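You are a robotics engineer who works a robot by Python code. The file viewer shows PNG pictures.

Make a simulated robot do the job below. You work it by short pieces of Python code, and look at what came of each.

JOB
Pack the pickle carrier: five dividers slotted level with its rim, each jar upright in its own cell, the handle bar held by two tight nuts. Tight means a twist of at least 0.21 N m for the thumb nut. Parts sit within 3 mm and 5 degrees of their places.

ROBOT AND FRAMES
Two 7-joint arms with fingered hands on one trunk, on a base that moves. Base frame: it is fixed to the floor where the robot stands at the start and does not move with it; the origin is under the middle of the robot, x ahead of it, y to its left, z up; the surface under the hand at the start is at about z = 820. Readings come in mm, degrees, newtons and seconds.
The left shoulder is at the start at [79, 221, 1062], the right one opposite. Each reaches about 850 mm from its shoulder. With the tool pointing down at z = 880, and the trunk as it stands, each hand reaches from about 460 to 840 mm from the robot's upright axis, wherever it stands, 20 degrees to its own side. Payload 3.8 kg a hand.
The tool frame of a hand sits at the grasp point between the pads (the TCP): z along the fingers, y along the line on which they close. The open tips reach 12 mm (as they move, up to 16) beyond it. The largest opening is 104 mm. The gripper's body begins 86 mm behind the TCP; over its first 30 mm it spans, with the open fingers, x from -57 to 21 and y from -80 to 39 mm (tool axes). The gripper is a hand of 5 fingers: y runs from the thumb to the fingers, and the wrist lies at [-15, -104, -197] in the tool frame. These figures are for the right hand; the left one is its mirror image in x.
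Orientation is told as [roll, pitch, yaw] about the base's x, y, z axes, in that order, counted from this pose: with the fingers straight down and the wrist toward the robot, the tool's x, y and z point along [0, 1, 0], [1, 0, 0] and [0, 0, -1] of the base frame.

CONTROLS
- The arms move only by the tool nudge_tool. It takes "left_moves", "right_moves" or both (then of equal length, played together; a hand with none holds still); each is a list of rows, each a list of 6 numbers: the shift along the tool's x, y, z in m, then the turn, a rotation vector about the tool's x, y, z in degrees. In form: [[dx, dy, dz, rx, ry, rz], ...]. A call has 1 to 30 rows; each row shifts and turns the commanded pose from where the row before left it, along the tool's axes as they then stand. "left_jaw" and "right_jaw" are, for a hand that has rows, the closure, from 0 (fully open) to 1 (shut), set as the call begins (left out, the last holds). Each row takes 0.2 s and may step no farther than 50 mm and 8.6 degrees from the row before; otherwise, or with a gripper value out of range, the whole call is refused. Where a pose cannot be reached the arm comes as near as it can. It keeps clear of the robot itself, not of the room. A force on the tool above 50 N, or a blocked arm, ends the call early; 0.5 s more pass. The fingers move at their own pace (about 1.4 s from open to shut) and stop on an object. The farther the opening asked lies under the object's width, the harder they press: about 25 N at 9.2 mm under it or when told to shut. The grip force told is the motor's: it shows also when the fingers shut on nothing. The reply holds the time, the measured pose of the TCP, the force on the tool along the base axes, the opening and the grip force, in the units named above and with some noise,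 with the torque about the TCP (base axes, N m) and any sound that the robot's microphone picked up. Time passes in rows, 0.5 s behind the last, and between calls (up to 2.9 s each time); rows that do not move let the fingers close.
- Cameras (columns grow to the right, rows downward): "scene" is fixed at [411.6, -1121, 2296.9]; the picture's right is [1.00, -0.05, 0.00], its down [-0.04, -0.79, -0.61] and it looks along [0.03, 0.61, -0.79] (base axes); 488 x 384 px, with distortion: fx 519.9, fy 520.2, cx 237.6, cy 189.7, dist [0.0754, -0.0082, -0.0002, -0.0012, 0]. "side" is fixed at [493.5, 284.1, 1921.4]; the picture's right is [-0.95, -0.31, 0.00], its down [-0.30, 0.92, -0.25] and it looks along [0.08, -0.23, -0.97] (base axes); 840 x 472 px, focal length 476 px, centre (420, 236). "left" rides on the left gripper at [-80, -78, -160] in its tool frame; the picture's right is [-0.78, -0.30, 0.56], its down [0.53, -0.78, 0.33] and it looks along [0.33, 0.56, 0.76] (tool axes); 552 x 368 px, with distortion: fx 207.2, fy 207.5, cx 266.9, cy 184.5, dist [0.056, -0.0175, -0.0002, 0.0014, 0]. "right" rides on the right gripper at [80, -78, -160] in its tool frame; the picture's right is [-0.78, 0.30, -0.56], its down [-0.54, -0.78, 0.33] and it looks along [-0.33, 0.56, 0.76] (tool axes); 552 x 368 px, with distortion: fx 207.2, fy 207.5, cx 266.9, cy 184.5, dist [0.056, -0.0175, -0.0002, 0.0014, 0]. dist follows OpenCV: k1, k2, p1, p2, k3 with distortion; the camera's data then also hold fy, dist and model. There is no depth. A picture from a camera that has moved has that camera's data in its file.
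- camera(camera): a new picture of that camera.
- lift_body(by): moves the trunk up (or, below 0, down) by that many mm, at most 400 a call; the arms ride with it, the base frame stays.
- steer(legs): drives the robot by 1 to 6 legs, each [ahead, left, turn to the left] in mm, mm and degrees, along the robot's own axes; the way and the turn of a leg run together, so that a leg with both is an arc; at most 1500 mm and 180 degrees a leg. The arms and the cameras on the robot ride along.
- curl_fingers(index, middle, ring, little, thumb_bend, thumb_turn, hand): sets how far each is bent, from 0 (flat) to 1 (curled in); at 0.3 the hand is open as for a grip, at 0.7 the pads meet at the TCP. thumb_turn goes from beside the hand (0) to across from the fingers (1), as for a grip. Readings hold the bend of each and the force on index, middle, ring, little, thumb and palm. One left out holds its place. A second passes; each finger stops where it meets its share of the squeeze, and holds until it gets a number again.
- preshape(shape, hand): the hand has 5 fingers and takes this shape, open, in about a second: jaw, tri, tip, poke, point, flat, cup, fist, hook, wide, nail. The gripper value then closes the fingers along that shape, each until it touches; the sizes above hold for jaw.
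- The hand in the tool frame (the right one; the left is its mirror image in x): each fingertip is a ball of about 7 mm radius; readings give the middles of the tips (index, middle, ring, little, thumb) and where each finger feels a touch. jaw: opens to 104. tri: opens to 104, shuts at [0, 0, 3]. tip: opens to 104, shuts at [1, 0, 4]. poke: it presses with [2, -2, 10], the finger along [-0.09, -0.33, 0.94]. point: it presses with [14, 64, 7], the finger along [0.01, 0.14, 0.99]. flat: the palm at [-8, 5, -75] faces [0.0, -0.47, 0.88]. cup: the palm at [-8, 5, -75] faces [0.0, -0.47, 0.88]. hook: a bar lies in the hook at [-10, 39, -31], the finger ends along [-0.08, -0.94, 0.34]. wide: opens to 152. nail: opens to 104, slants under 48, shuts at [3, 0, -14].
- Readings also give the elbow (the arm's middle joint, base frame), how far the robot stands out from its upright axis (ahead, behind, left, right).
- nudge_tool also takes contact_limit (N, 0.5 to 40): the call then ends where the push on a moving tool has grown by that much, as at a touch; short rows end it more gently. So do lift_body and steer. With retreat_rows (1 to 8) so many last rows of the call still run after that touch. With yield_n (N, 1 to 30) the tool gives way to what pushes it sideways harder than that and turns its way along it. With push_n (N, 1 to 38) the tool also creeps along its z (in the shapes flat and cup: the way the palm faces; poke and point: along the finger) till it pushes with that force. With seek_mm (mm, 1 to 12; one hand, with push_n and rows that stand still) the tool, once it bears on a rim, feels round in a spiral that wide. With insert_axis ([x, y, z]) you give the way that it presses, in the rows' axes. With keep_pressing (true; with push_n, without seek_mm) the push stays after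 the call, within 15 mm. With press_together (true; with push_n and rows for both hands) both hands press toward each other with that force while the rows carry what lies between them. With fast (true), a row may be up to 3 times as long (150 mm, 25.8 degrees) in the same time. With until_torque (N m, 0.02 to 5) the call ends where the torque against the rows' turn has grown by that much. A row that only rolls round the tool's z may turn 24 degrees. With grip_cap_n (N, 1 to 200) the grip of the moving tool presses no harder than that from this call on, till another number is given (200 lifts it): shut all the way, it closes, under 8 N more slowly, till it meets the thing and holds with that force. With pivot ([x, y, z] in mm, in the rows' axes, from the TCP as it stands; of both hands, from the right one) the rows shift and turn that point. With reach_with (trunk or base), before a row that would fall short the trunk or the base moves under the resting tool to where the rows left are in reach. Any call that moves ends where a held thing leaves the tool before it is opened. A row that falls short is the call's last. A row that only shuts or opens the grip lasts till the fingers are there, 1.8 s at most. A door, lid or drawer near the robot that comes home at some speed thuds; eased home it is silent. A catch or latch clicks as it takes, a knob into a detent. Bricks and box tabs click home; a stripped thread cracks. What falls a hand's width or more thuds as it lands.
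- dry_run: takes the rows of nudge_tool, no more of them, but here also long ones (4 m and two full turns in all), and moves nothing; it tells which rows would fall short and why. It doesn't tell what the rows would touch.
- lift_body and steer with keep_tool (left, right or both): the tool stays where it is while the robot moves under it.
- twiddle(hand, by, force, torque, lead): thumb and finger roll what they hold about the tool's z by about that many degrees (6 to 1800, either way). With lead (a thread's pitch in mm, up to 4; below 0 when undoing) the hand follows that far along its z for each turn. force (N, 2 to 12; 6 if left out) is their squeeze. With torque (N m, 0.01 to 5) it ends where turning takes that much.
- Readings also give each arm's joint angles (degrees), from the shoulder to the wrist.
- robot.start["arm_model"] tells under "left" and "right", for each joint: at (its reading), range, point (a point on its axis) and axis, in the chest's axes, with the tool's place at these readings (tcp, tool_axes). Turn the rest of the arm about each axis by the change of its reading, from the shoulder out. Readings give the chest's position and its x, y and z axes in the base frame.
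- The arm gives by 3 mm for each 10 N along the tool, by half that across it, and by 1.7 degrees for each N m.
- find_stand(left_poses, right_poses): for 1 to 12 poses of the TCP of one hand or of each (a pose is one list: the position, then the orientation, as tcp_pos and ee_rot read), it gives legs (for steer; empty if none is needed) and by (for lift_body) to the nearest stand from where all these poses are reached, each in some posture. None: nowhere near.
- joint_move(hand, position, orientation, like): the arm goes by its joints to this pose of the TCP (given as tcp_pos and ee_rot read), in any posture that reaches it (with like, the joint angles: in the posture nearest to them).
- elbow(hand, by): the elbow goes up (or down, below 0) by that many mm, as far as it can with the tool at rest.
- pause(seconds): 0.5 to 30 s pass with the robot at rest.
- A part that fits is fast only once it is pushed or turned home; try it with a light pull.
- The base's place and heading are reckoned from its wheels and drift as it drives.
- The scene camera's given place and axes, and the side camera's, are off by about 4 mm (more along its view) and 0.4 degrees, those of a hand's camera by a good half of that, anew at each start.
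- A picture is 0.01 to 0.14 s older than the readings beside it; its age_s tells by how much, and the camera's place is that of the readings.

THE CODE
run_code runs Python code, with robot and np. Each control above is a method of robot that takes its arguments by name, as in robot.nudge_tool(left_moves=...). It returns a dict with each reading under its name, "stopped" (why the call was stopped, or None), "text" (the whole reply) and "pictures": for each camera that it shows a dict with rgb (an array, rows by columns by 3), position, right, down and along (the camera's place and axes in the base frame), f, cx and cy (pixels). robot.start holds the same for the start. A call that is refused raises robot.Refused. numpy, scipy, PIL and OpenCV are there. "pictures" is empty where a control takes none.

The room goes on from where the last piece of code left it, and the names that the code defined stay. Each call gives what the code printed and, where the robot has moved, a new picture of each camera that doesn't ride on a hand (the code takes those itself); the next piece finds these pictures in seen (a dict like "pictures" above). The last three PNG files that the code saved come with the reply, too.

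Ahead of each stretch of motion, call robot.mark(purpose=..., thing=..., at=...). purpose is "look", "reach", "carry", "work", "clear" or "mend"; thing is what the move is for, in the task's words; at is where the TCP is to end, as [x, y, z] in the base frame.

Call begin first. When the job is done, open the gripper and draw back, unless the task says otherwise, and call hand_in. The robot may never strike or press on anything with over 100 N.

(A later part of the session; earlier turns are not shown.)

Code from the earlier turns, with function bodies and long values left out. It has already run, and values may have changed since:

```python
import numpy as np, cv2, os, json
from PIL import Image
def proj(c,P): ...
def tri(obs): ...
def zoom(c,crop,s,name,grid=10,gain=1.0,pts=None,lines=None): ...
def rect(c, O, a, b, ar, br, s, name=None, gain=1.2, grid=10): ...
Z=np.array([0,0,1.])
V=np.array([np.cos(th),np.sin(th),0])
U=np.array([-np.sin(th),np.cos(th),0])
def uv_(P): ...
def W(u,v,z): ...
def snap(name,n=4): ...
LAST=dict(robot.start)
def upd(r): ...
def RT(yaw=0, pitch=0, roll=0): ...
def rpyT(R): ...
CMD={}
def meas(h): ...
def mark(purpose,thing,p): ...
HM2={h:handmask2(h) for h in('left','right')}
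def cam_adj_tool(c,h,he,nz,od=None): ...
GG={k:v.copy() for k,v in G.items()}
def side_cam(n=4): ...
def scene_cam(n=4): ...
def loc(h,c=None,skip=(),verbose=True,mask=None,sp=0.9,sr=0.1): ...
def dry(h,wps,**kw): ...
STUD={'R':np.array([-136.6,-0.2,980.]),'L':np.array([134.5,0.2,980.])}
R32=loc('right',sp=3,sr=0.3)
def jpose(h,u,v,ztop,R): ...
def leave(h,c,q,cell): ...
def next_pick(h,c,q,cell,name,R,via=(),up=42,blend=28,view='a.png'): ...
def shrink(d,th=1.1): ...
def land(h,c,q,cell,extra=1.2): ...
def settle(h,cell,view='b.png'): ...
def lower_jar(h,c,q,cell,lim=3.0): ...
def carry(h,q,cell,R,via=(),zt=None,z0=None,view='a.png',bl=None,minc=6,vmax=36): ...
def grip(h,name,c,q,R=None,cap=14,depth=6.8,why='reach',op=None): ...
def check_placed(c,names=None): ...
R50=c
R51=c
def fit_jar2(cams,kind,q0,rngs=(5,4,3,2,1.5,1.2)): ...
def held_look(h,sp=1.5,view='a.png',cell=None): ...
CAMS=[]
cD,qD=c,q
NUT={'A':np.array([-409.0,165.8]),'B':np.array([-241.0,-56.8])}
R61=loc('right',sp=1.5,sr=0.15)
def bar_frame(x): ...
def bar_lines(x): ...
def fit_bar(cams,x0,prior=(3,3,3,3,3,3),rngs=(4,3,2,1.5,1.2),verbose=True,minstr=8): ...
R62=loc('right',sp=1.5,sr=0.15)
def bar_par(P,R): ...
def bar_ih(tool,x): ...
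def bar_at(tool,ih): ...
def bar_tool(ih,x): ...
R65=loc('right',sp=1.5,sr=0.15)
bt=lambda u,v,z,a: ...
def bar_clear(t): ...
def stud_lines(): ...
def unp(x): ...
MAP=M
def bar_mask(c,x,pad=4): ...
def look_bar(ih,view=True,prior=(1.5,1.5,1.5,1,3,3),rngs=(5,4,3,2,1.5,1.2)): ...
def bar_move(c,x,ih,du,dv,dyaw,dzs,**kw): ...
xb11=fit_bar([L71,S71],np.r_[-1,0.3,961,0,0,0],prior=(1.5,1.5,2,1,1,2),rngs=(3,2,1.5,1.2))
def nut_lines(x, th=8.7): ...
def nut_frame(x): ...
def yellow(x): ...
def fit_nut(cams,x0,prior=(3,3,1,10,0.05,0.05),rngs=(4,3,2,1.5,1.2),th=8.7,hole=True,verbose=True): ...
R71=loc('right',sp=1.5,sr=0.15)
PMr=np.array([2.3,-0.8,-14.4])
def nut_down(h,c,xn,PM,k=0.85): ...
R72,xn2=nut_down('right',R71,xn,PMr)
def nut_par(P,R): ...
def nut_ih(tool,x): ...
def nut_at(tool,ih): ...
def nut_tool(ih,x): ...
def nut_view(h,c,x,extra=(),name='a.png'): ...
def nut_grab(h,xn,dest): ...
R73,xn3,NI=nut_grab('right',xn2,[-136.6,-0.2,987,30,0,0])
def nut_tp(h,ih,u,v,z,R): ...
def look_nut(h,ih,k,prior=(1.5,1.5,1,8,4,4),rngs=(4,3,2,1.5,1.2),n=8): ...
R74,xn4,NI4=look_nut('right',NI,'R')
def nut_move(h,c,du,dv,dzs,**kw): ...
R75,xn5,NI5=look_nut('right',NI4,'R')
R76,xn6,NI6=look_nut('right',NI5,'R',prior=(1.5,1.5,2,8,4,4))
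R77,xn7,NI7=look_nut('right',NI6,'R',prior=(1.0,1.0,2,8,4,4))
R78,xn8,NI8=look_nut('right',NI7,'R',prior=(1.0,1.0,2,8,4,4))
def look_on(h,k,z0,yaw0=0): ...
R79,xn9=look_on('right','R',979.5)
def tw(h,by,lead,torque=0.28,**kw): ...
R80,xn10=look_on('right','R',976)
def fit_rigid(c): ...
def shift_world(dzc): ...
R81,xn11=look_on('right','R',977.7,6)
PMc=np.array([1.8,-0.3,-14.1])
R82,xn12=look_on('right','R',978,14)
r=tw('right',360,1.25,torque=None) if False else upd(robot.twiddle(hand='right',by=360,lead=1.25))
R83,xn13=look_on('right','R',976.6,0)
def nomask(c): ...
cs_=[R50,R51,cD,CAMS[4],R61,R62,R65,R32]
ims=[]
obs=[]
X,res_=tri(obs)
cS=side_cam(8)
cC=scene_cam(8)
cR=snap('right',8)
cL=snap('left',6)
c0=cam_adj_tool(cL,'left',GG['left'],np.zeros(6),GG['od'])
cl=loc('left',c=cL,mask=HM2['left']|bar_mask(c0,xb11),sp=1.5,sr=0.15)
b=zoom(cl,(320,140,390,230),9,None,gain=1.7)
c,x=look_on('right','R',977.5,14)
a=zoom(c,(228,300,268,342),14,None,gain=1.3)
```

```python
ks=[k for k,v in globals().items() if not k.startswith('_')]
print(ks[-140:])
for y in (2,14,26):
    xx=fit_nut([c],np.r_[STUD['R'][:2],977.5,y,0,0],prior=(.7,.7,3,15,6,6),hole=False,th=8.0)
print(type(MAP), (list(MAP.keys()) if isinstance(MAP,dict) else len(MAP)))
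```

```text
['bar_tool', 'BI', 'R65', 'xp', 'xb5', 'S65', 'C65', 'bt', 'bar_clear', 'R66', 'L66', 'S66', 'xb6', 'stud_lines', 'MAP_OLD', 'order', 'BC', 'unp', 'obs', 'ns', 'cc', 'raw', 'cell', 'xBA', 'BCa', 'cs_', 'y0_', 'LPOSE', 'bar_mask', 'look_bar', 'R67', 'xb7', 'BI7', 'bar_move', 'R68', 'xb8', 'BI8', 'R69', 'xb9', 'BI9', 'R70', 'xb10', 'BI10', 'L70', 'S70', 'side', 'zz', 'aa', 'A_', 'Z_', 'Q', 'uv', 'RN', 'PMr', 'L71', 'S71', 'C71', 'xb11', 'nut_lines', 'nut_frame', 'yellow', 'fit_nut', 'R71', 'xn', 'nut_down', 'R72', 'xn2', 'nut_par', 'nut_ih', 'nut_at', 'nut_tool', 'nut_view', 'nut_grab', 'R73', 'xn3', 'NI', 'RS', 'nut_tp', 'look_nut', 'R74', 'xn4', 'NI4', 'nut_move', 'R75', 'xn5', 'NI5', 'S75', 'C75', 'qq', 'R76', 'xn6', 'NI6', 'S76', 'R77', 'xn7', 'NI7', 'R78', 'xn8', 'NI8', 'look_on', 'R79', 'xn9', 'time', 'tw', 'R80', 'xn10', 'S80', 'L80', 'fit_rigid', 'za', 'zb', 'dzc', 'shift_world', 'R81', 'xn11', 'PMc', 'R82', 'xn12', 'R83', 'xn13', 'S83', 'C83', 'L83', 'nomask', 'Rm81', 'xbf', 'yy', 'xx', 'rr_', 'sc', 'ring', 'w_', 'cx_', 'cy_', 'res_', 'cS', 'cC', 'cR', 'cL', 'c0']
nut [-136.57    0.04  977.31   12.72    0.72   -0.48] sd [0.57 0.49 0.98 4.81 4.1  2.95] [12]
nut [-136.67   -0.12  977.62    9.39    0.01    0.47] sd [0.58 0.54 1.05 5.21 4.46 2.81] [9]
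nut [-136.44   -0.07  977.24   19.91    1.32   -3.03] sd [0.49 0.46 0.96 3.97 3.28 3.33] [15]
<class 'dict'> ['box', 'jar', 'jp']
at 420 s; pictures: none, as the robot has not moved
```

```python
for nm,cc_ in(('R72',R72),('R73',R73),('R74',R74),('R75',R75),('R76',R76),('R77',R77),('R78',R78),('R79',R79),('R80',R80),('R81',R81),('R82',R82),('R83',R83)):
    print(nm, uv_(cc_['tool'][0]), np.round(rpyT(cc_['tool'][1]),1))
for nm in['xn','xn2','xn3','xn4','xn5','xn6','xn7','xn8','xn9','xn10','xn11','xn12','xn13']: print(nm,np.round(globals()[nm],1))
ims=[]
for cc_ in(R73,R76,R77,R78,R79,R80,R81,R82):
    ims.append(zoom(cc_,(232,186,298,252),6,None,gain=1.8))
Image.fromarray(np.vstack([np.hstack(ims[:4]),np.hstack(ims[4:])])).save('a.png')
print(MAP['box'] if len(str(MAP['box']))<1500 else str(MAP['box'])[:1500])
```

```text
R72 [-412.8  171.4  812.9] [ 0.  -0.4 -1.5]
R73 [-411.7  168.3  841.5] [-0.1 -0.3 -1.5]
R74 [-138.9   -0.3  981.5] [ 0.2 -0.   5.6]
R75 [-140.8    1.3  974.9] [0.3 0.1 5.7]
R76 [-140.4    0.8  967. ] [0.2 0.  5.7]
R77 [-140.7    0.4  963.8] [ 0.3 -0.1  5.7]
R78 [-140.6    0.4  963.4] [0.3 0.  5.7]
R79 [-140.     0.2  961.4] [0.2 0.  5.7]
R80 [-156.3   12.5  961.7] [ 0.6  0.1 26.2]
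R81 [-156.3   12.8  961.6] [ 0.6  0.2 26.3]
R82 [-138.9    1.   959.8] [-0.1 -0.   7.9]
R83 [-138.6    2.   958.8] [-0.2 -0.1  7.9]
xn [-409.8  166.5  828.    -1.5   -0.     0. ]
xn2 [-410.   167.5  828.7   -2.8   -0.     0. ]
xn3 [-408.5  168.   857.1    2.7   -3.    -4.2]
xn4 [-135.7   -0.8  996.9    6.2   -4.1   -2. ]
xn5 [-137.9    0.8  990.     5.6   -4.7   -3.8]
xn6 [-137.5    0.9  981.4    4.    -5.3   -3.9]
xn7 [-138.2    0.4  978.7    4.5   -6.2   -5. ]
xn8 [-138.     0.9  978.9    6.9   -5.6   -1.8]
xn9 [-136.4   -0.   979.2  -11.2   -0.1   -0.2]
xn10 [-136.7   -0.2  977.7   12.8    0.1   -0.3]
xn11 [-136.6   -0.1  978.    13.6    0.2   -0.2]
xn12 [-136.6   -0.1  977.7   13.2   -0.1   -0.2]
xn13 [-136.5   -0.1  977.5  -15.     0.1   -0.3]
[ -1.00254764   0.11154293   0.08028772 871.38844344 126.33239707  99.45167585   8.08336278]
at 420 s; pictures: a.png
```

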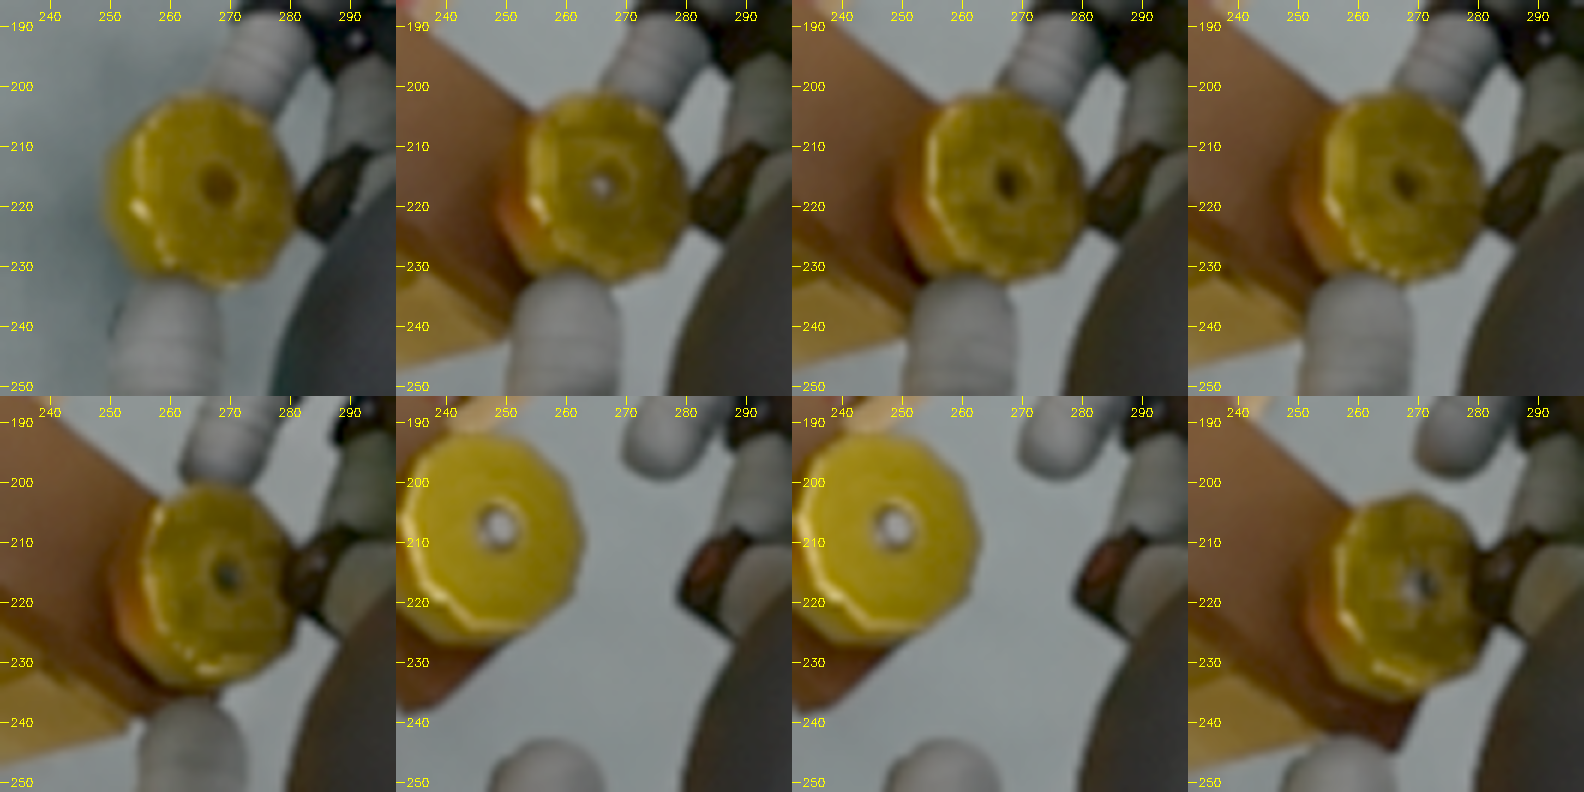

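```python
a=zoom(R81,(190,160,280,250),8,None,gain=1.8,lines=bar_lines(xb11)+stud_lines()+nut_lines(xn11,8)); b=zoom(R81,(190,160,280,250),8,None,gain=2.2); Image.fromarray(np.hstack([a,b])).save('a.png')
a=zoom(c,(190,170,290,270),7,None,gain=1.8,lines=bar_lines(xb11)+stud_lines()); b=zoom(c,(190,170,290,270),7,None,gain=2.4); Image.fromarray(np.hstack([a,b])).save('b.png')
```

```text
at 420 s; pictures: a.png, b.png
```

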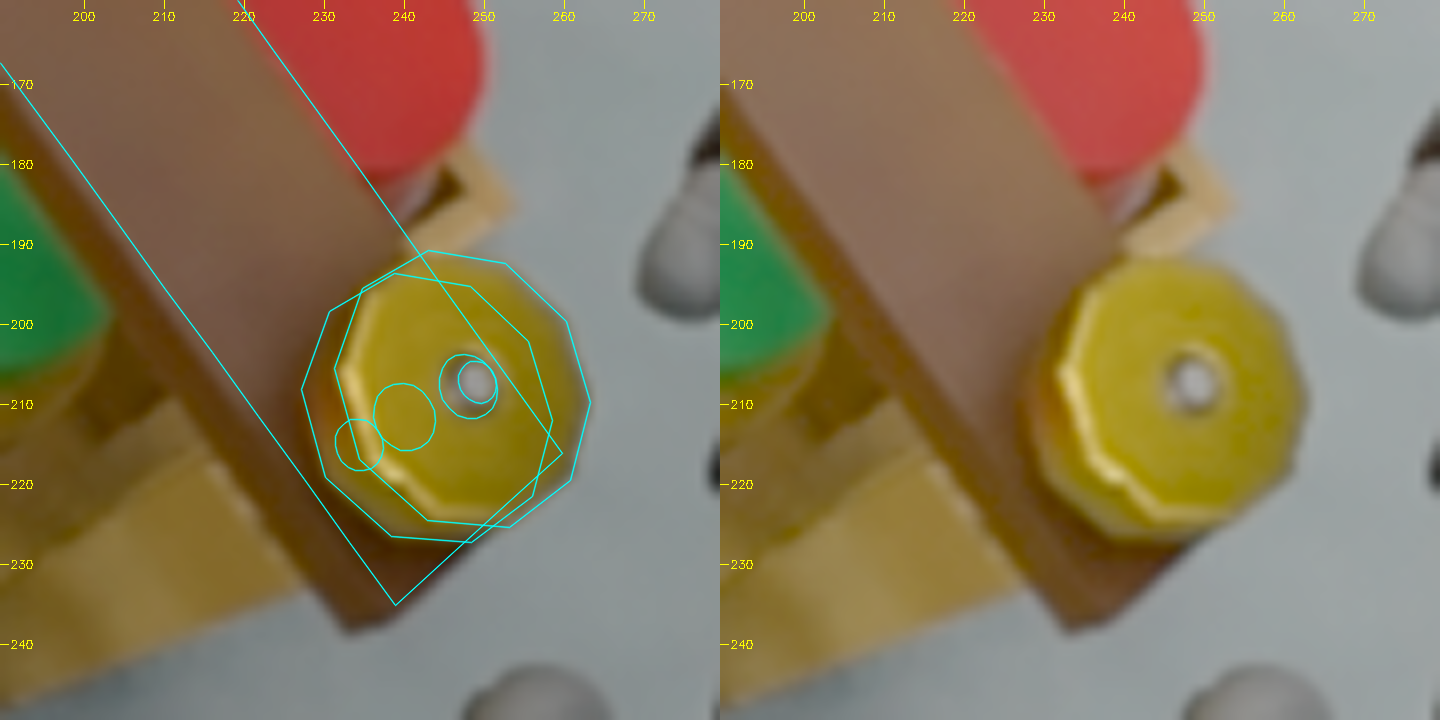

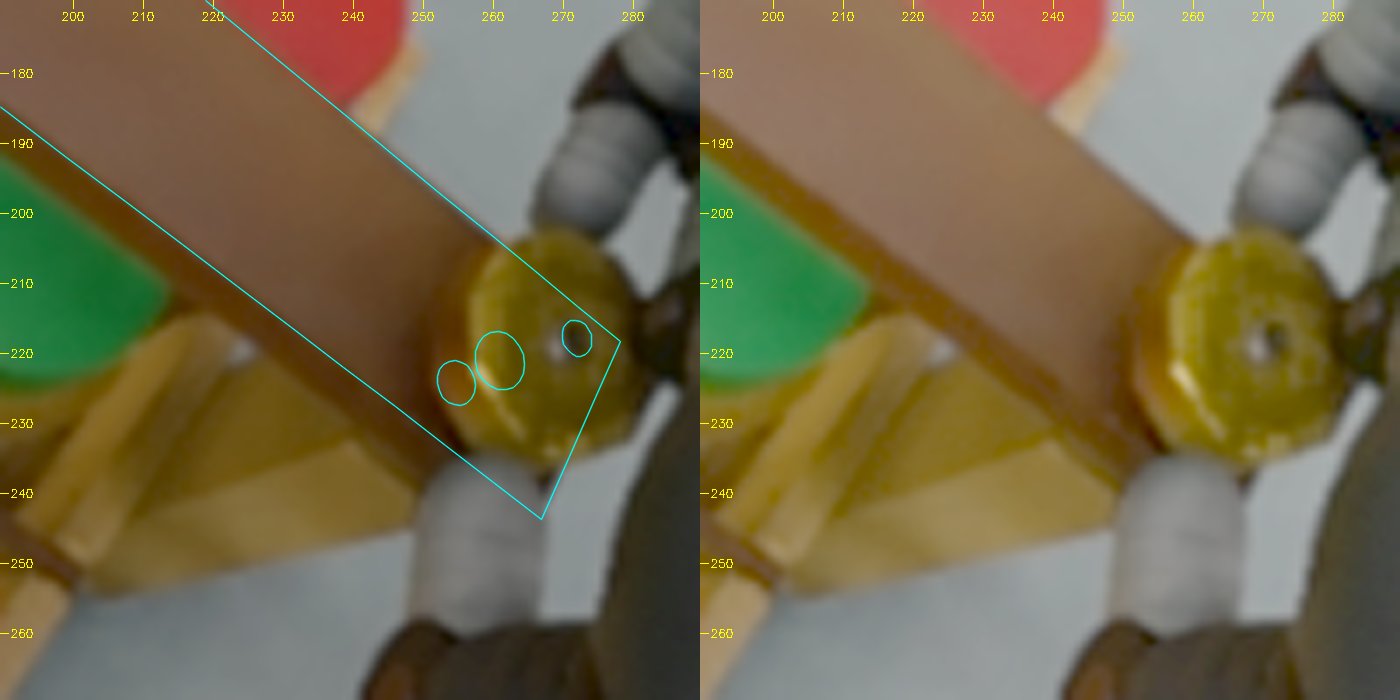

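```python
for nm,cc_ in(('R81',R81),('c',c),('cl',cl)): print(nm,uv_(np.array(cc_['position'])))
ims=[rect(cc_,W(0,-14,0),U,Z,(-170,-60),(935,990),8,None,gain=2.0,grid=5) for cc_ in(R81,c)]
Image.fromarray(np.vstack(ims)).save('a.png')
Image.fromarray(rect(cl,W(0,-14,0),U,Z,(60,170),(935,990),8,None,gain=2.0,grid=5)).save('b.png')
```

```text
R81 [-121.5  -91.4 1123. ]
c [ -70.8  -87.  1118.9]
cl [ 158.5  -87.8 1146.6]
at 420 s; pictures: a.png, b.png
```

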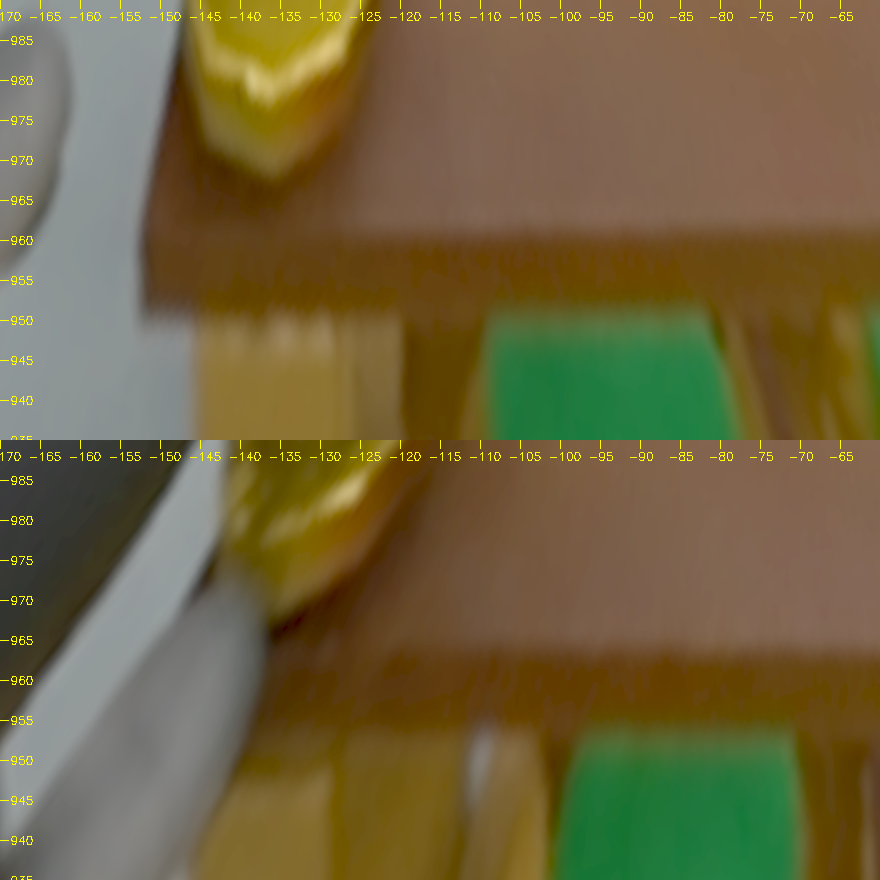

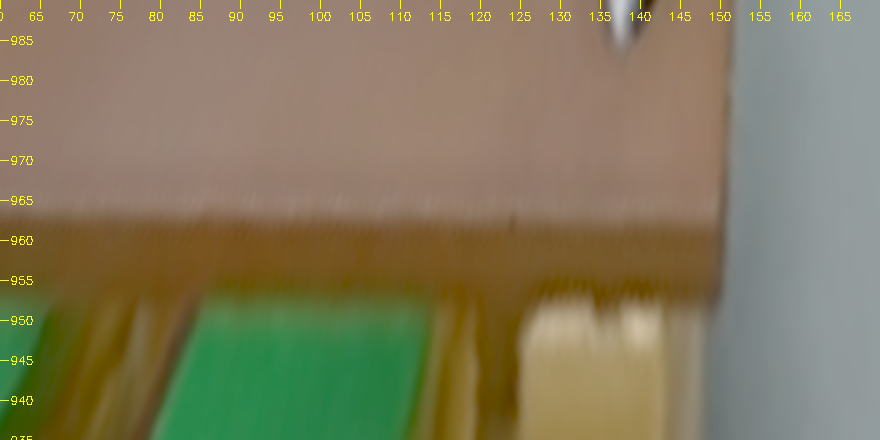

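```python
for k,v in LAST.items():
    if k not in robot.start or k.startswith('right'): print(k,':',v)
print('----'); 
try: print(r['text'])
except Exception as e: print(e)
print(PMr,PMc)
```

```text
right_tcp_pos : [518.7, 66.9, 959.0]
right_ee_rot : [-0.3, -0.1, -15.0]
right_wrist_force : [-0.6, 1.3, 0.5]
right_moment : [0.01, 0.04, -0.05]
right_grip_width : 29.9
right_grip_force : 0.2
right_shape : nail
right_bend : [0.7, 0.94, 0.96, 0.97, 0.5, 1.0]
right_finger forces : [0.0, 0.0, 0.0, 0.1, 0.0, 0.0]
right_fingertips : [[3.0, 22.7, -12.4], [-8.9, -3.3, -50.0], [-25.7, -5.7, -57.0], [-37.4, -6.8, -63.4], [2.3, -24.2, -14.5]]
right_joint angles : [84.3, 15.3, -88.2, 109.5, 42.8, -93.8, 90.5]
right_elbow : [315.0, -233.6, 1145.6]
left joints allow a turn about the tool's z of : [150.0, -100.0]
left_touch : [[-7.9, 23.1, 3.6], [6.1, 20.7, 3.8], None, None, [-1.1, -24.2, 2.7]]
left_mean force : [-0.13, 0.03, -0.01]
right_mean force : [-0.16, -0.29, 0.86]
right joints allow a turn about the tool's z of : [100.0, -230.0]
right_touch : [[3.2, 13.3, -13.9], None, None, None, [2.2, -13.4, -16.2]]
stopped in row 7 (right hand) : the force on the tool changed by as much as was asked; the commanded pose now lies on the row's line, as far along as the tool got
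stopped in row 6 (right hand) : the force on the tool changed by as much as was asked; the commanded pose now lies on the row's line, as far along as the tool got
stopped in row 8 (right hand) : the force on the tool changed by as much as was asked; the commanded pose now lies on the row's line, as far along as the tool got
stopped in row 5 (right hand) : the force on the tool changed by as much as was asked; the commanded pose now lies on the row's line, as far along as the tool got
stopped in row 2 (left hand) : the force on the tool changed by as much as was asked; the commanded pose now lies on the row's line, as far along as the tool got
stopped in row 8 (left hand) : the force on the tool changed by as much as was asked; the commanded pose now lies on the row's line, as far along as the tool got
stopped in row 5 (left hand) : the held thing left the tool; the commanded pose is now the measured one
stopped in row 9 (left hand) : the force on the tool changed by as much as was asked; the commanded pose now lies on the row's line, as far along as the tool got
stopped in row 9 (right hand) : the force on the tool changed by as much as was asked; the commanded pose now lies on the row's line, as far along as the tool got
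fingers rolled : 56.0
strokes : 2
----
t: 419.7
left_tcp_pos: [663.3, 394.4, 988.6]
left_ee_rot: [0.1, -0.4, -37.1]
left_wrist_force: [-0.4, -0.9, 0.4]
left_mean force: [-0.13, 0.03, -0.01]
left_moment: [-0.01, 0.01, 0.0]
left_grip_width: 54.1
left_grip_force: 0.0
left_shape: tri
left_bend: [0.49, 0.49, 0.95, 0.96, 0.49, 1.0]
left_finger forces: [0.0, 0.0, 0.0, 0.0, 0.0, 0.0]
left_fingertips: [[-9.4, 33.5, 4.1], [8.5, 33.5, 4.1], [25.5, -6.4, -55.5], [35.7, -7.9, -61.6], [0.2, -34.4, 3.6]]
left_joint angles: [30.2, 92.4, -29.0, 101.8, 99.4, -49.2, -13.6]
left_elbow: [284.2, 593.4, 1206.0]
right_tcp_pos: [518.7, 66.9, 959.0]
right_ee_rot: [-0.3, -0.1, -15.0]
right_wrist_force: [-0.6, 1.3, 0.5]
right_mean force: [-0.16, -0.29, 0.86]
right_moment: [0.01, 0.04, -0.05]
right_grip_width: 29.9
right_grip_force: 0.2
right_shape: nail
right_bend: [0.7, 0.94, 0.96, 0.97, 0.5, 1.0]
right_finger forces: [0.0, 0.0, 0.0, 0.1, 0.0, 0.0]
right_fingertips: [[3.0, 22.7, -12.4], [-8.9, -3.3, -50.0], [-25.7, -5.7, -57.0], [-37.4, -6.8, -63.4], [2.3, -24.2, -14.5]]
right_joint angles: [84.3, 15.3, -88.2, 109.5, 42.8, -93.8, 90.5]
right_elbow: [315.0, -233.6, 1145.6]
trunk travel left (down, up): [-274.0, 182.0]
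robot x, y, heading: [79.8, 114.8, -16.1]
stands out: [549.0, 359.0, 570.0, 349.0]
chest position: [78.8, 114.9, 1203.9]
chest axes: [[0.957, -0.2765, -0.0879], [0.2776, 0.9607, -0.0001], [0.0845, -0.0243, 0.9961]]
fingers rolled: 56.0
strokes: 2
stopped: it turns too hard, or the strokes slip, at about 0.13 N m
[  2.3  -0.8 -14.4] [  1.8  -0.3 -14.1]
at 420 s; pictures: none, as the robot has not moved
```

```python
h='right'
CMD[h]=list(c['tool'])
mark('work','thumb nut',CMD[h][0])
def show(r,h):
    print('t',r['t'],'rot',r[h+'_ee_rot'],'F',r[h+'_wrist_force'],r.get(h+'_mean force'),'M',r[h+'_moment'],'w',r[h+'_grip_width'],'g',r[h+'_grip_force'],'ff',r[h+'_finger forces'],'\n  tips',r[h+'_fingertips'][0],r[h+'_fingertips'][4],'touch',r.get(h+'_touch'),'stopped',r['stopped'],{k:v for k,v in r.items() if k not in robot.start and k not in('text','pictures','stopped') and 'touch' not in k and 'mean force' not in k})
r=upd(robot.nudge_tool(right_moves=[[0,0,0,0,0,0]]*3,right_jaw=1.0,grip_cap_n=14)); show(r,h)
c1,x1=look_on(h,'R',977.5,2)
```

```text
t 421.1 rot [-0.2, -0.1, -15.1] F [-2.0, -1.0, 1.4] [-0.81, -0.34, 0.52] M [0.0, -0.01, -0.1] w 21.6 g 14.0 ff [12.5, 0.0, 0.0, 0.2, 13.4, 0.1] 
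  tips [3.2, 17.5, -13.9] [3.6, -21.4, -13.6] touch [[5.3, 14.6, -7.6], None, None, None, [-0.1, -15.0, -9.4]] stopped None {"right joints allow a turn about the tool's z of": [100.0, -230.0]}
right n 185 nz [-0.04  0.67 -0.45 -0.03  0.03 -0.04] true tcp [-139.1    1.7  959.3] [-0.17 -0.08  7.83] cmd [-138.6    2.   958.8] [-0.19 -0.06  7.92] true-cmd [-0.4 -0.3  0.5]
nut [[-136.6, -0.1, 977.7, 10.9, -0.1, -0.2], [-136.6, -0.1, 977.8, 12.4, -0.1, -0.2], [-136.4, -0.1, 977.9, 25.6, -0.1, -0.1]]
tips - nut top [[3.1, 18.8, -4.5], [-1.8, -19.8, -4.9]]
at 421 s; pictures: scene, side, a.png
```

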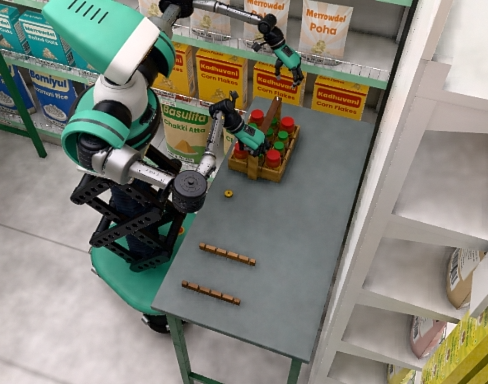

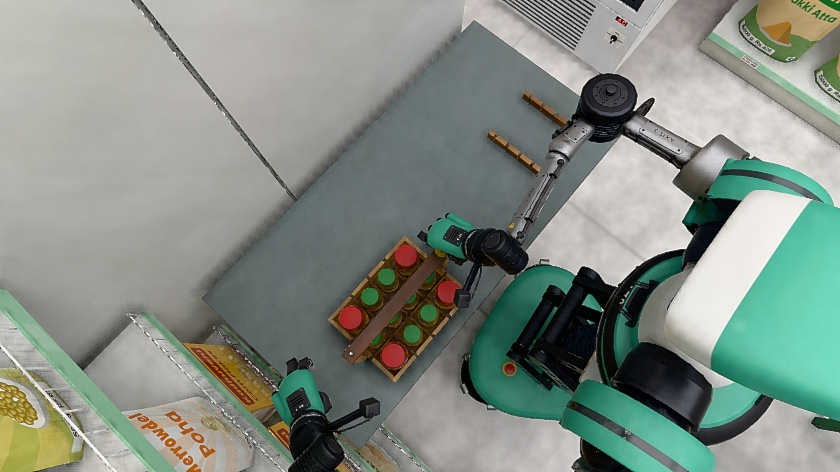

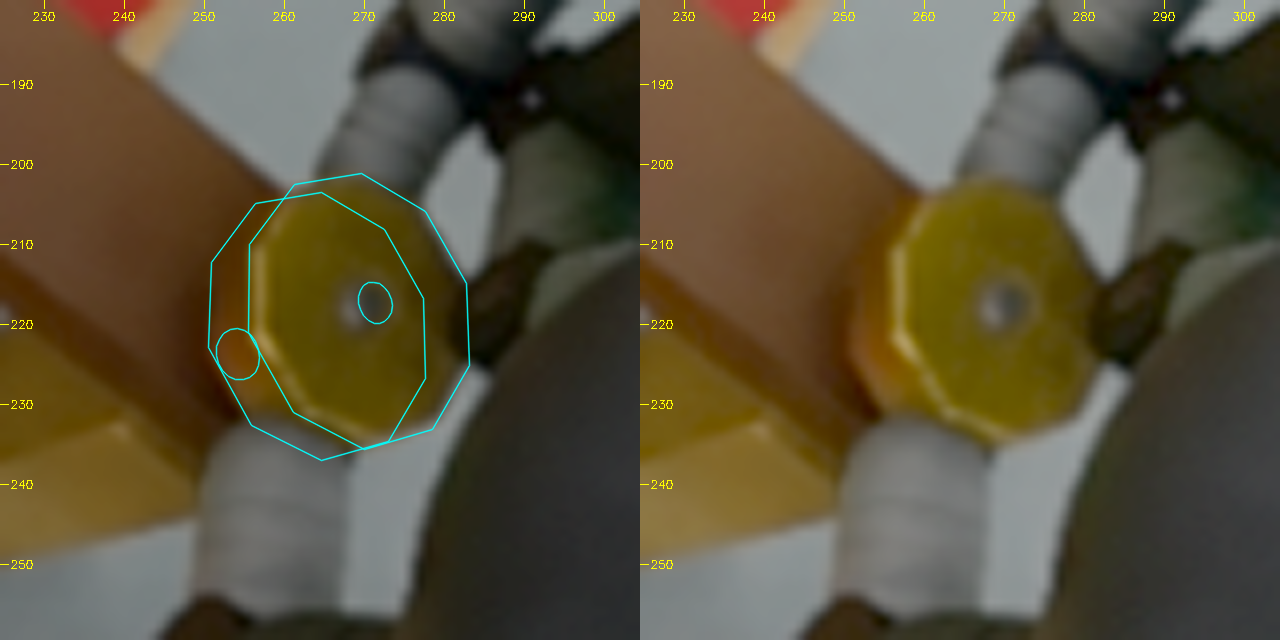

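```python
def turn(h,deg,step,piv,pitch=1.25,still=2,**kw):
    n=int(np.ceil(abs(deg)/step)); d=deg/n
    rows=[[0,0,pitch*d/360/1000,0,0,d]]*n+[[0,0,0,0,0,0]]*still
    r=upd(robot.nudge_tool(**{h+'_moves':rows},pivot=[float(v) for v in piv],**kw)); CMD[h]=list(meas(h)); show(r,h); return r
def piv_of(c,k,z):
    p,R=c['tool']; return R.T@(W(STUD[k][0],STUD[k][1],z)-p)
pv=piv_of(c1,'R',972.5); print(pv)
r=turn(h,24,4,pv,until_torque=0.2)
c2,x2=look_on(h,'R',977.5,-22)
```

```text
[  2.64936096  -1.52184984 -13.2153686 ]
t 422.7 rot [-0.1, 0.1, -31.5] F [-1.3, 0.3, 1.3] None M [0.05, -0.02, 0.21] w 21.5 g 14.4 ff [13.8, 0.0, 0.0, 0.0, 15.8, 0.1] 
  tips [4.3, 18.0, -12.9] [0.2, -20.3, -14.7] touch [[0.1, 12.8, -9.7], None, None, None, [3.4, -15.7, -8.9]] stopped stopped in row 6 (right hand): the torque grew by the amount asked; the commanded pose is now the measured one {"right joints allow a turn about the tool's z of": [80.0, -250.0], 'stopped in row 6 (right hand)': 'the torque grew by the amount asked; the commanded pose is now the measured one'}
right n 154 nz [-1.44  0.64  0.46  0.02  0.   -0.04] true tcp [-138.6    0.5  959.1] [ 0.06  0.13 -8.68] cmd [-139.3   -0.1  958.7] [ 0.04  0.12 -9.04] true-cmd [0.7 0.7 0.4]
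nut [[-136.5, -0.0, 977.4, -17.6, -0.1, -0.3], [-136.7, -0.2, 977.6, -10.5, 0.0, -0.2], [-136.6, -0.1, 977.6, -1.7, -0.1, -0.1]]
tips - nut top [[-0.5, 19.2, -5.5], [1.2, -19.3, -3.6]]
at 423 s; pictures: scene, side, a.png
```

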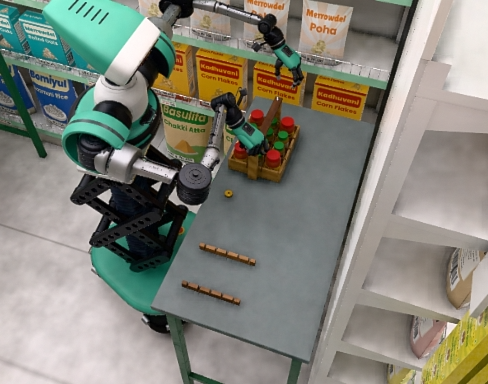

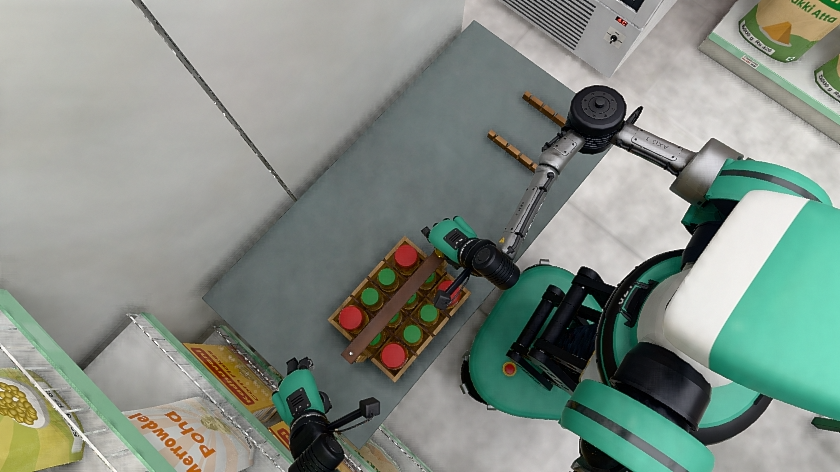

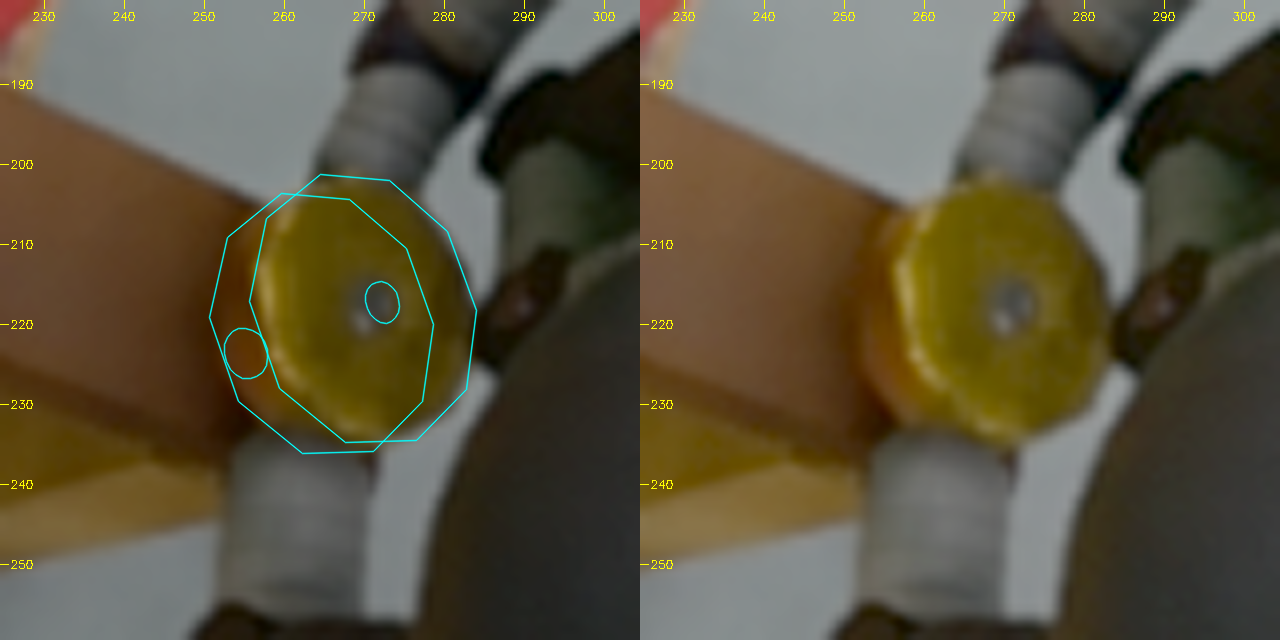

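```python
def topv(cc_,k,z,s=12,gain=2.0): return rect(cc_,W(STUD[k][0],STUD[k][1],z),-U,V,(-20,20),(-20,20),s,None,gain=gain,grid=0)
ims=[topv(cc_,'R',977.6) for cc_ in(R81,R82,c,c1,c2)]
for im in ims:
    for a in range(0,360,18):
        p=(int(240-190*np.sin(np.radians(a))),int(240-190*np.cos(np.radians(a)))); q=(int(240-205*np.sin(np.radians(a))),int(240-205*np.cos(np.radians(a)))); cv2.line(im,p,q,(0,255,255),1)
Image.fromarray(np.vstack([np.hstack(ims[:3]),np.hstack(ims[3:]+[ims[0]*0])])).save('a.png')
```

```text
at 423 s; pictures: a.png
```

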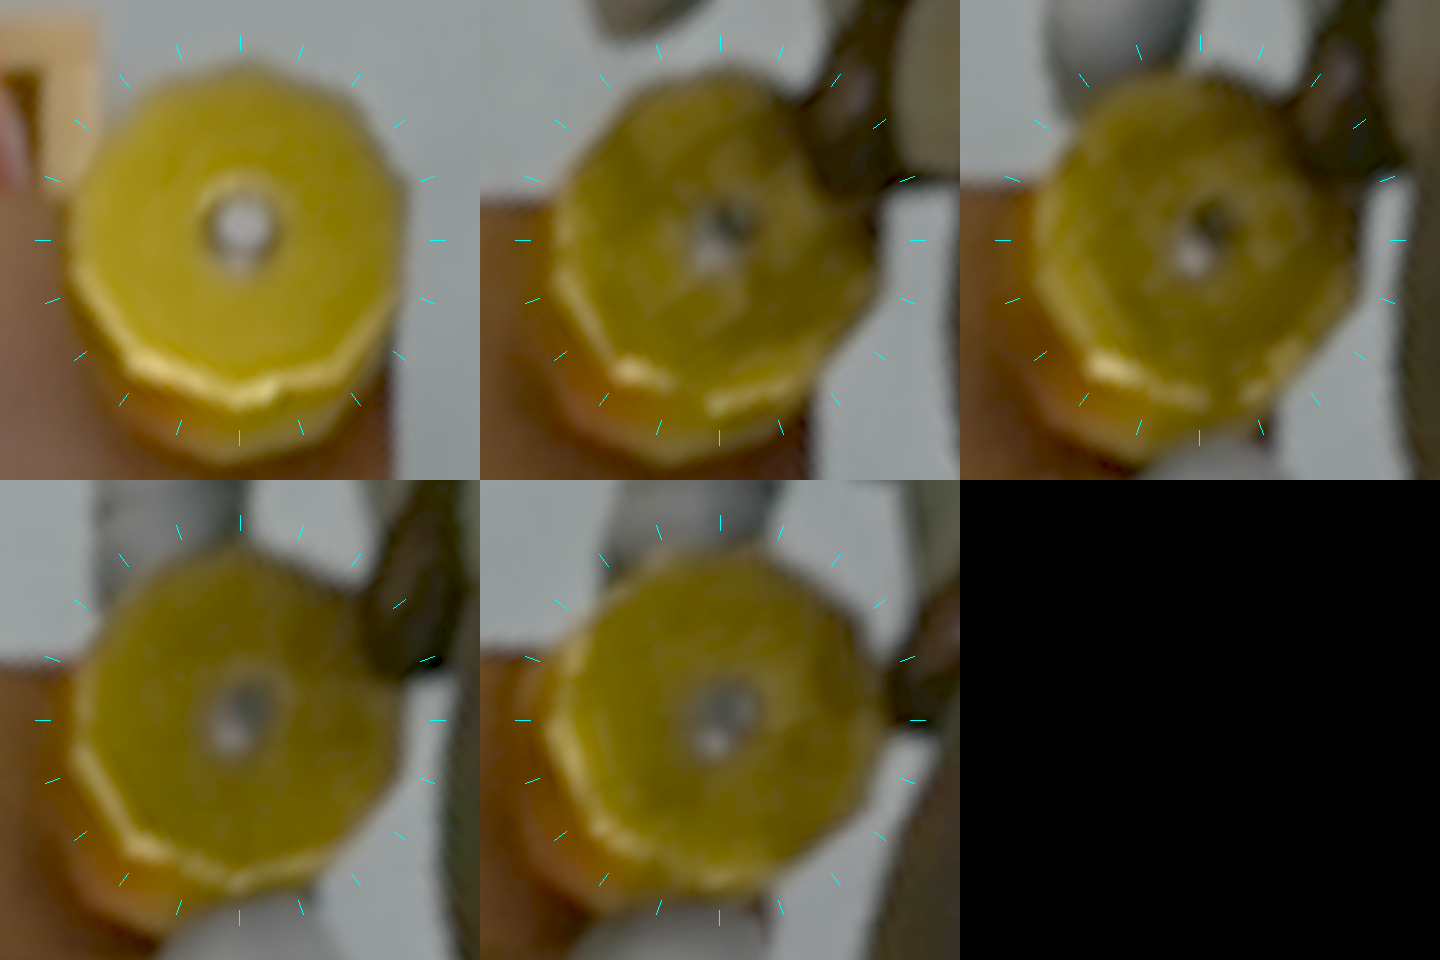

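```python
Image.fromarray(np.hstack([cv2.resize(R72['rgb'],None,fx=1.5,fy=1.5,interpolation=cv2.INTER_CUBIC),cv2.resize(R71['rgb'],None,fx=1.5,fy=1.5,interpolation=cv2.INTER_CUBIC)])).save('a.png')
for nm in('R71','R72','R73'): print(nm,uv_(np.array(globals()[nm]['position'])))
cC=scene_cam(12)
ims=[rect(cc_,W(-127.3,0,0),V,Z,(-115,115),(800,890),5,None,gain=1.6,grid=10) for cc_ in(cC,R73)]
Image.fromarray(np.vstack(ims)).save('b.png')
```

```text
R71 [-330.3   86.8  988.8]
R72 [-331.8   93.7  972.7]
R73 [-330.5   91.1 1001.4]
at 423 s; pictures: a.png, b.png
```

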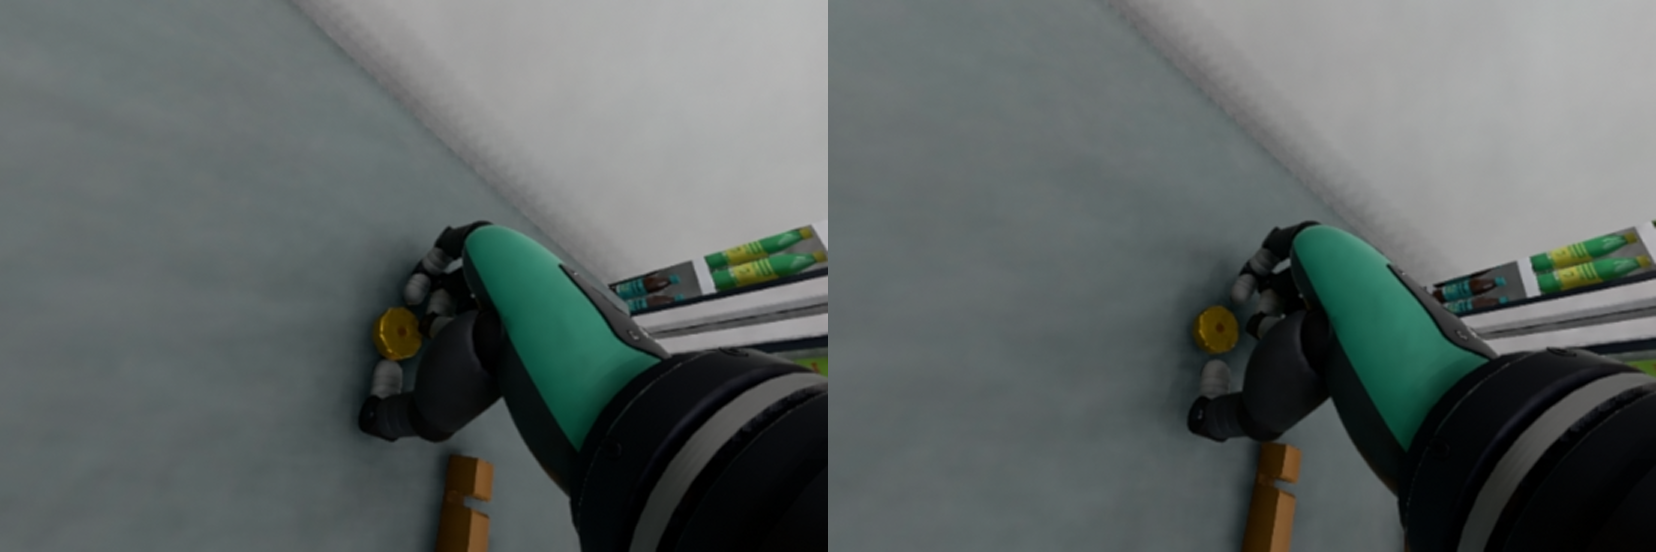

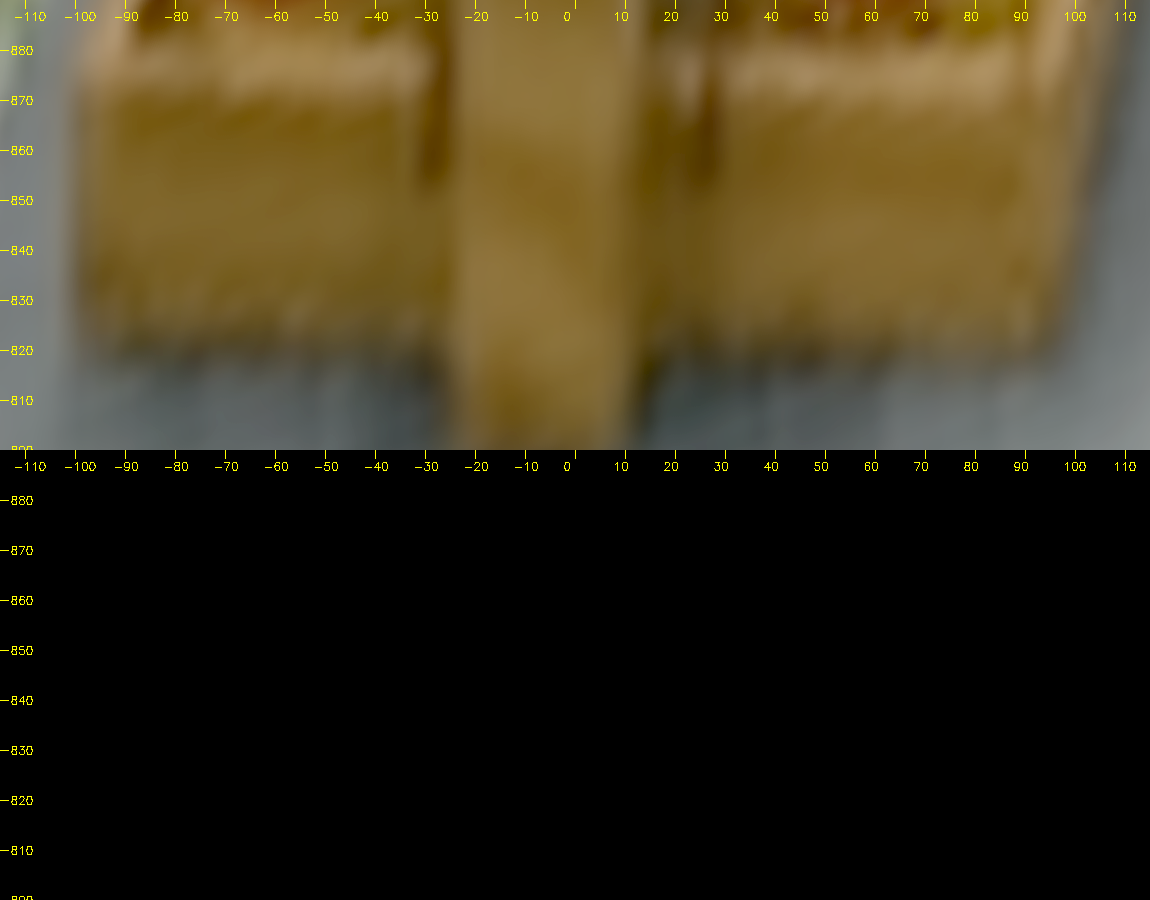

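```python
r=upd(robot.pause(seconds=0.5)); show(r,'right')
print(NUT)
for y in(-20,0,15,30,50,70):
    R=RT(y); p=W(134.5,0.2,972)-R@PMr
    print('right at L stud yaw',y,dry('right',[(CMD['right'][0]+[0,0,50],CMD['right'][1]),(p+[0,0,50],R),(p,R)]))
for y in(-41,-5,31):
    R=RT(y); p=W(-241,-54,827)-R@PMr
    print('right at nutB yaw',y,dry('right',[(CMD['right'][0]+[0,0,50],CMD['right'][1]),(p+[0,0,180],R),(p,R)]))
```

```text
t 423.2 rot [-0.1, 0.1, -31.5] F [-0.4, -0.8, 0.6] [-1.0, -0.83, 0.6] M [0.0, 0.0, 0.23] w 21.5 g 13.8 ff [14.1, 0.0, 0.0, 0.0, 15.4, 0.0] 
  tips [4.3, 18.0, -12.9] [0.2, -20.3, -14.7] touch [[-0.5, 13.5, -9.0], None, None, None, [3.6, -14.8, -9.1]] stopped None {}
{'A': array([-409. ,  165.8]), 'B': array([-241.71763098,  -54.08843779])}
right at L stud yaw -20 (10, 'right hand would fall short: row 6, 7, 8, 9 (row 6: joint 2 at its end (1 is at the shoulder); short by 36.0 mm and 1.0 degrees; no clear posture reaches the last pose from here; it does with the base 141.0 mm ahead and 141.0 to the left; with reach_with the robot looks for a place from which the rows are in reach)')
right at L stud yaw 0 (10, 'right hand would fall short: row 6, 7, 8, 9 (row 6: joint 2 at its end (1 is at the shoulder); short by 14.0 mm and 0.0 degrees; no clear posture reaches the last pose from here; it does with the base 0.0 mm ahead and 100.0 to the left; with reach_with the robot looks for a place from which the rows are in reach)')
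right at L stud yaw 15 (10, 'right hand would fall short: row 7, 8, 9 (row 7: joint 2 at its end (1 is at the shoulder); short by 36.0 mm and 3.0 degrees; no clear posture reaches the last pose from here; it does with the base 71.0 mm ahead and 71.0 to the left; it does with the tool turned by [30.0, -4.0, 0.0] degrees about the base axes; with reach_with the robot looks for a place from which the rows are in reach)')
right at L stud yaw 30 (10, 'right hand would fall short: row 7, 8, 9 (row 7: joint 2 at its end (1 is at the shoulder); short by 15.0 mm and 2.0 degrees; no clear posture reaches the last pose from here; it does with the base 71.0 mm ahead and 71.0 to the left; it does with the tool turned by [30.0, 4.0, 0.0] degrees about the base axes; with reach_with the robot looks for a place from which the rows are in reach)')
right at L stud yaw 50 (11, 'right hand would fall short: row 9, 10 (row 9: joint 2 at its end (1 is at the shoulder); short by 28.0 mm and 7.0 degrees; no clear posture reaches the last pose from here; it does with the base 71.0 mm ahead and 71.0 to the left; it does with the tool turned by [14.0, -5.0, 0.0] degrees about the base axes; with reach_with the robot looks for a place from which the rows are in reach)')
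right at L stud yaw 70 (14, 'right hand would fall short: row 12, 13, 14 (row 12: joint 2 at its end (1 is at the shoulder); short by 18.0 mm and 7.0 degrees; no clear posture reaches the last pose from here; it does with the base 100.0 mm ahead and 0.0 to the left; it does with the tool turned by [11.0, -10.0, 0.0] degrees about the base axes; with reach_with the robot looks for a place from which the rows are in reach)')
right at nutB yaw -41 (11, 'every row is in reach')
right at nutB yaw -5 (9, 'every row is in reach')
right at nutB yaw 31 (12, 'every row is in reach')
at 423 s; pictures: scene, side
```

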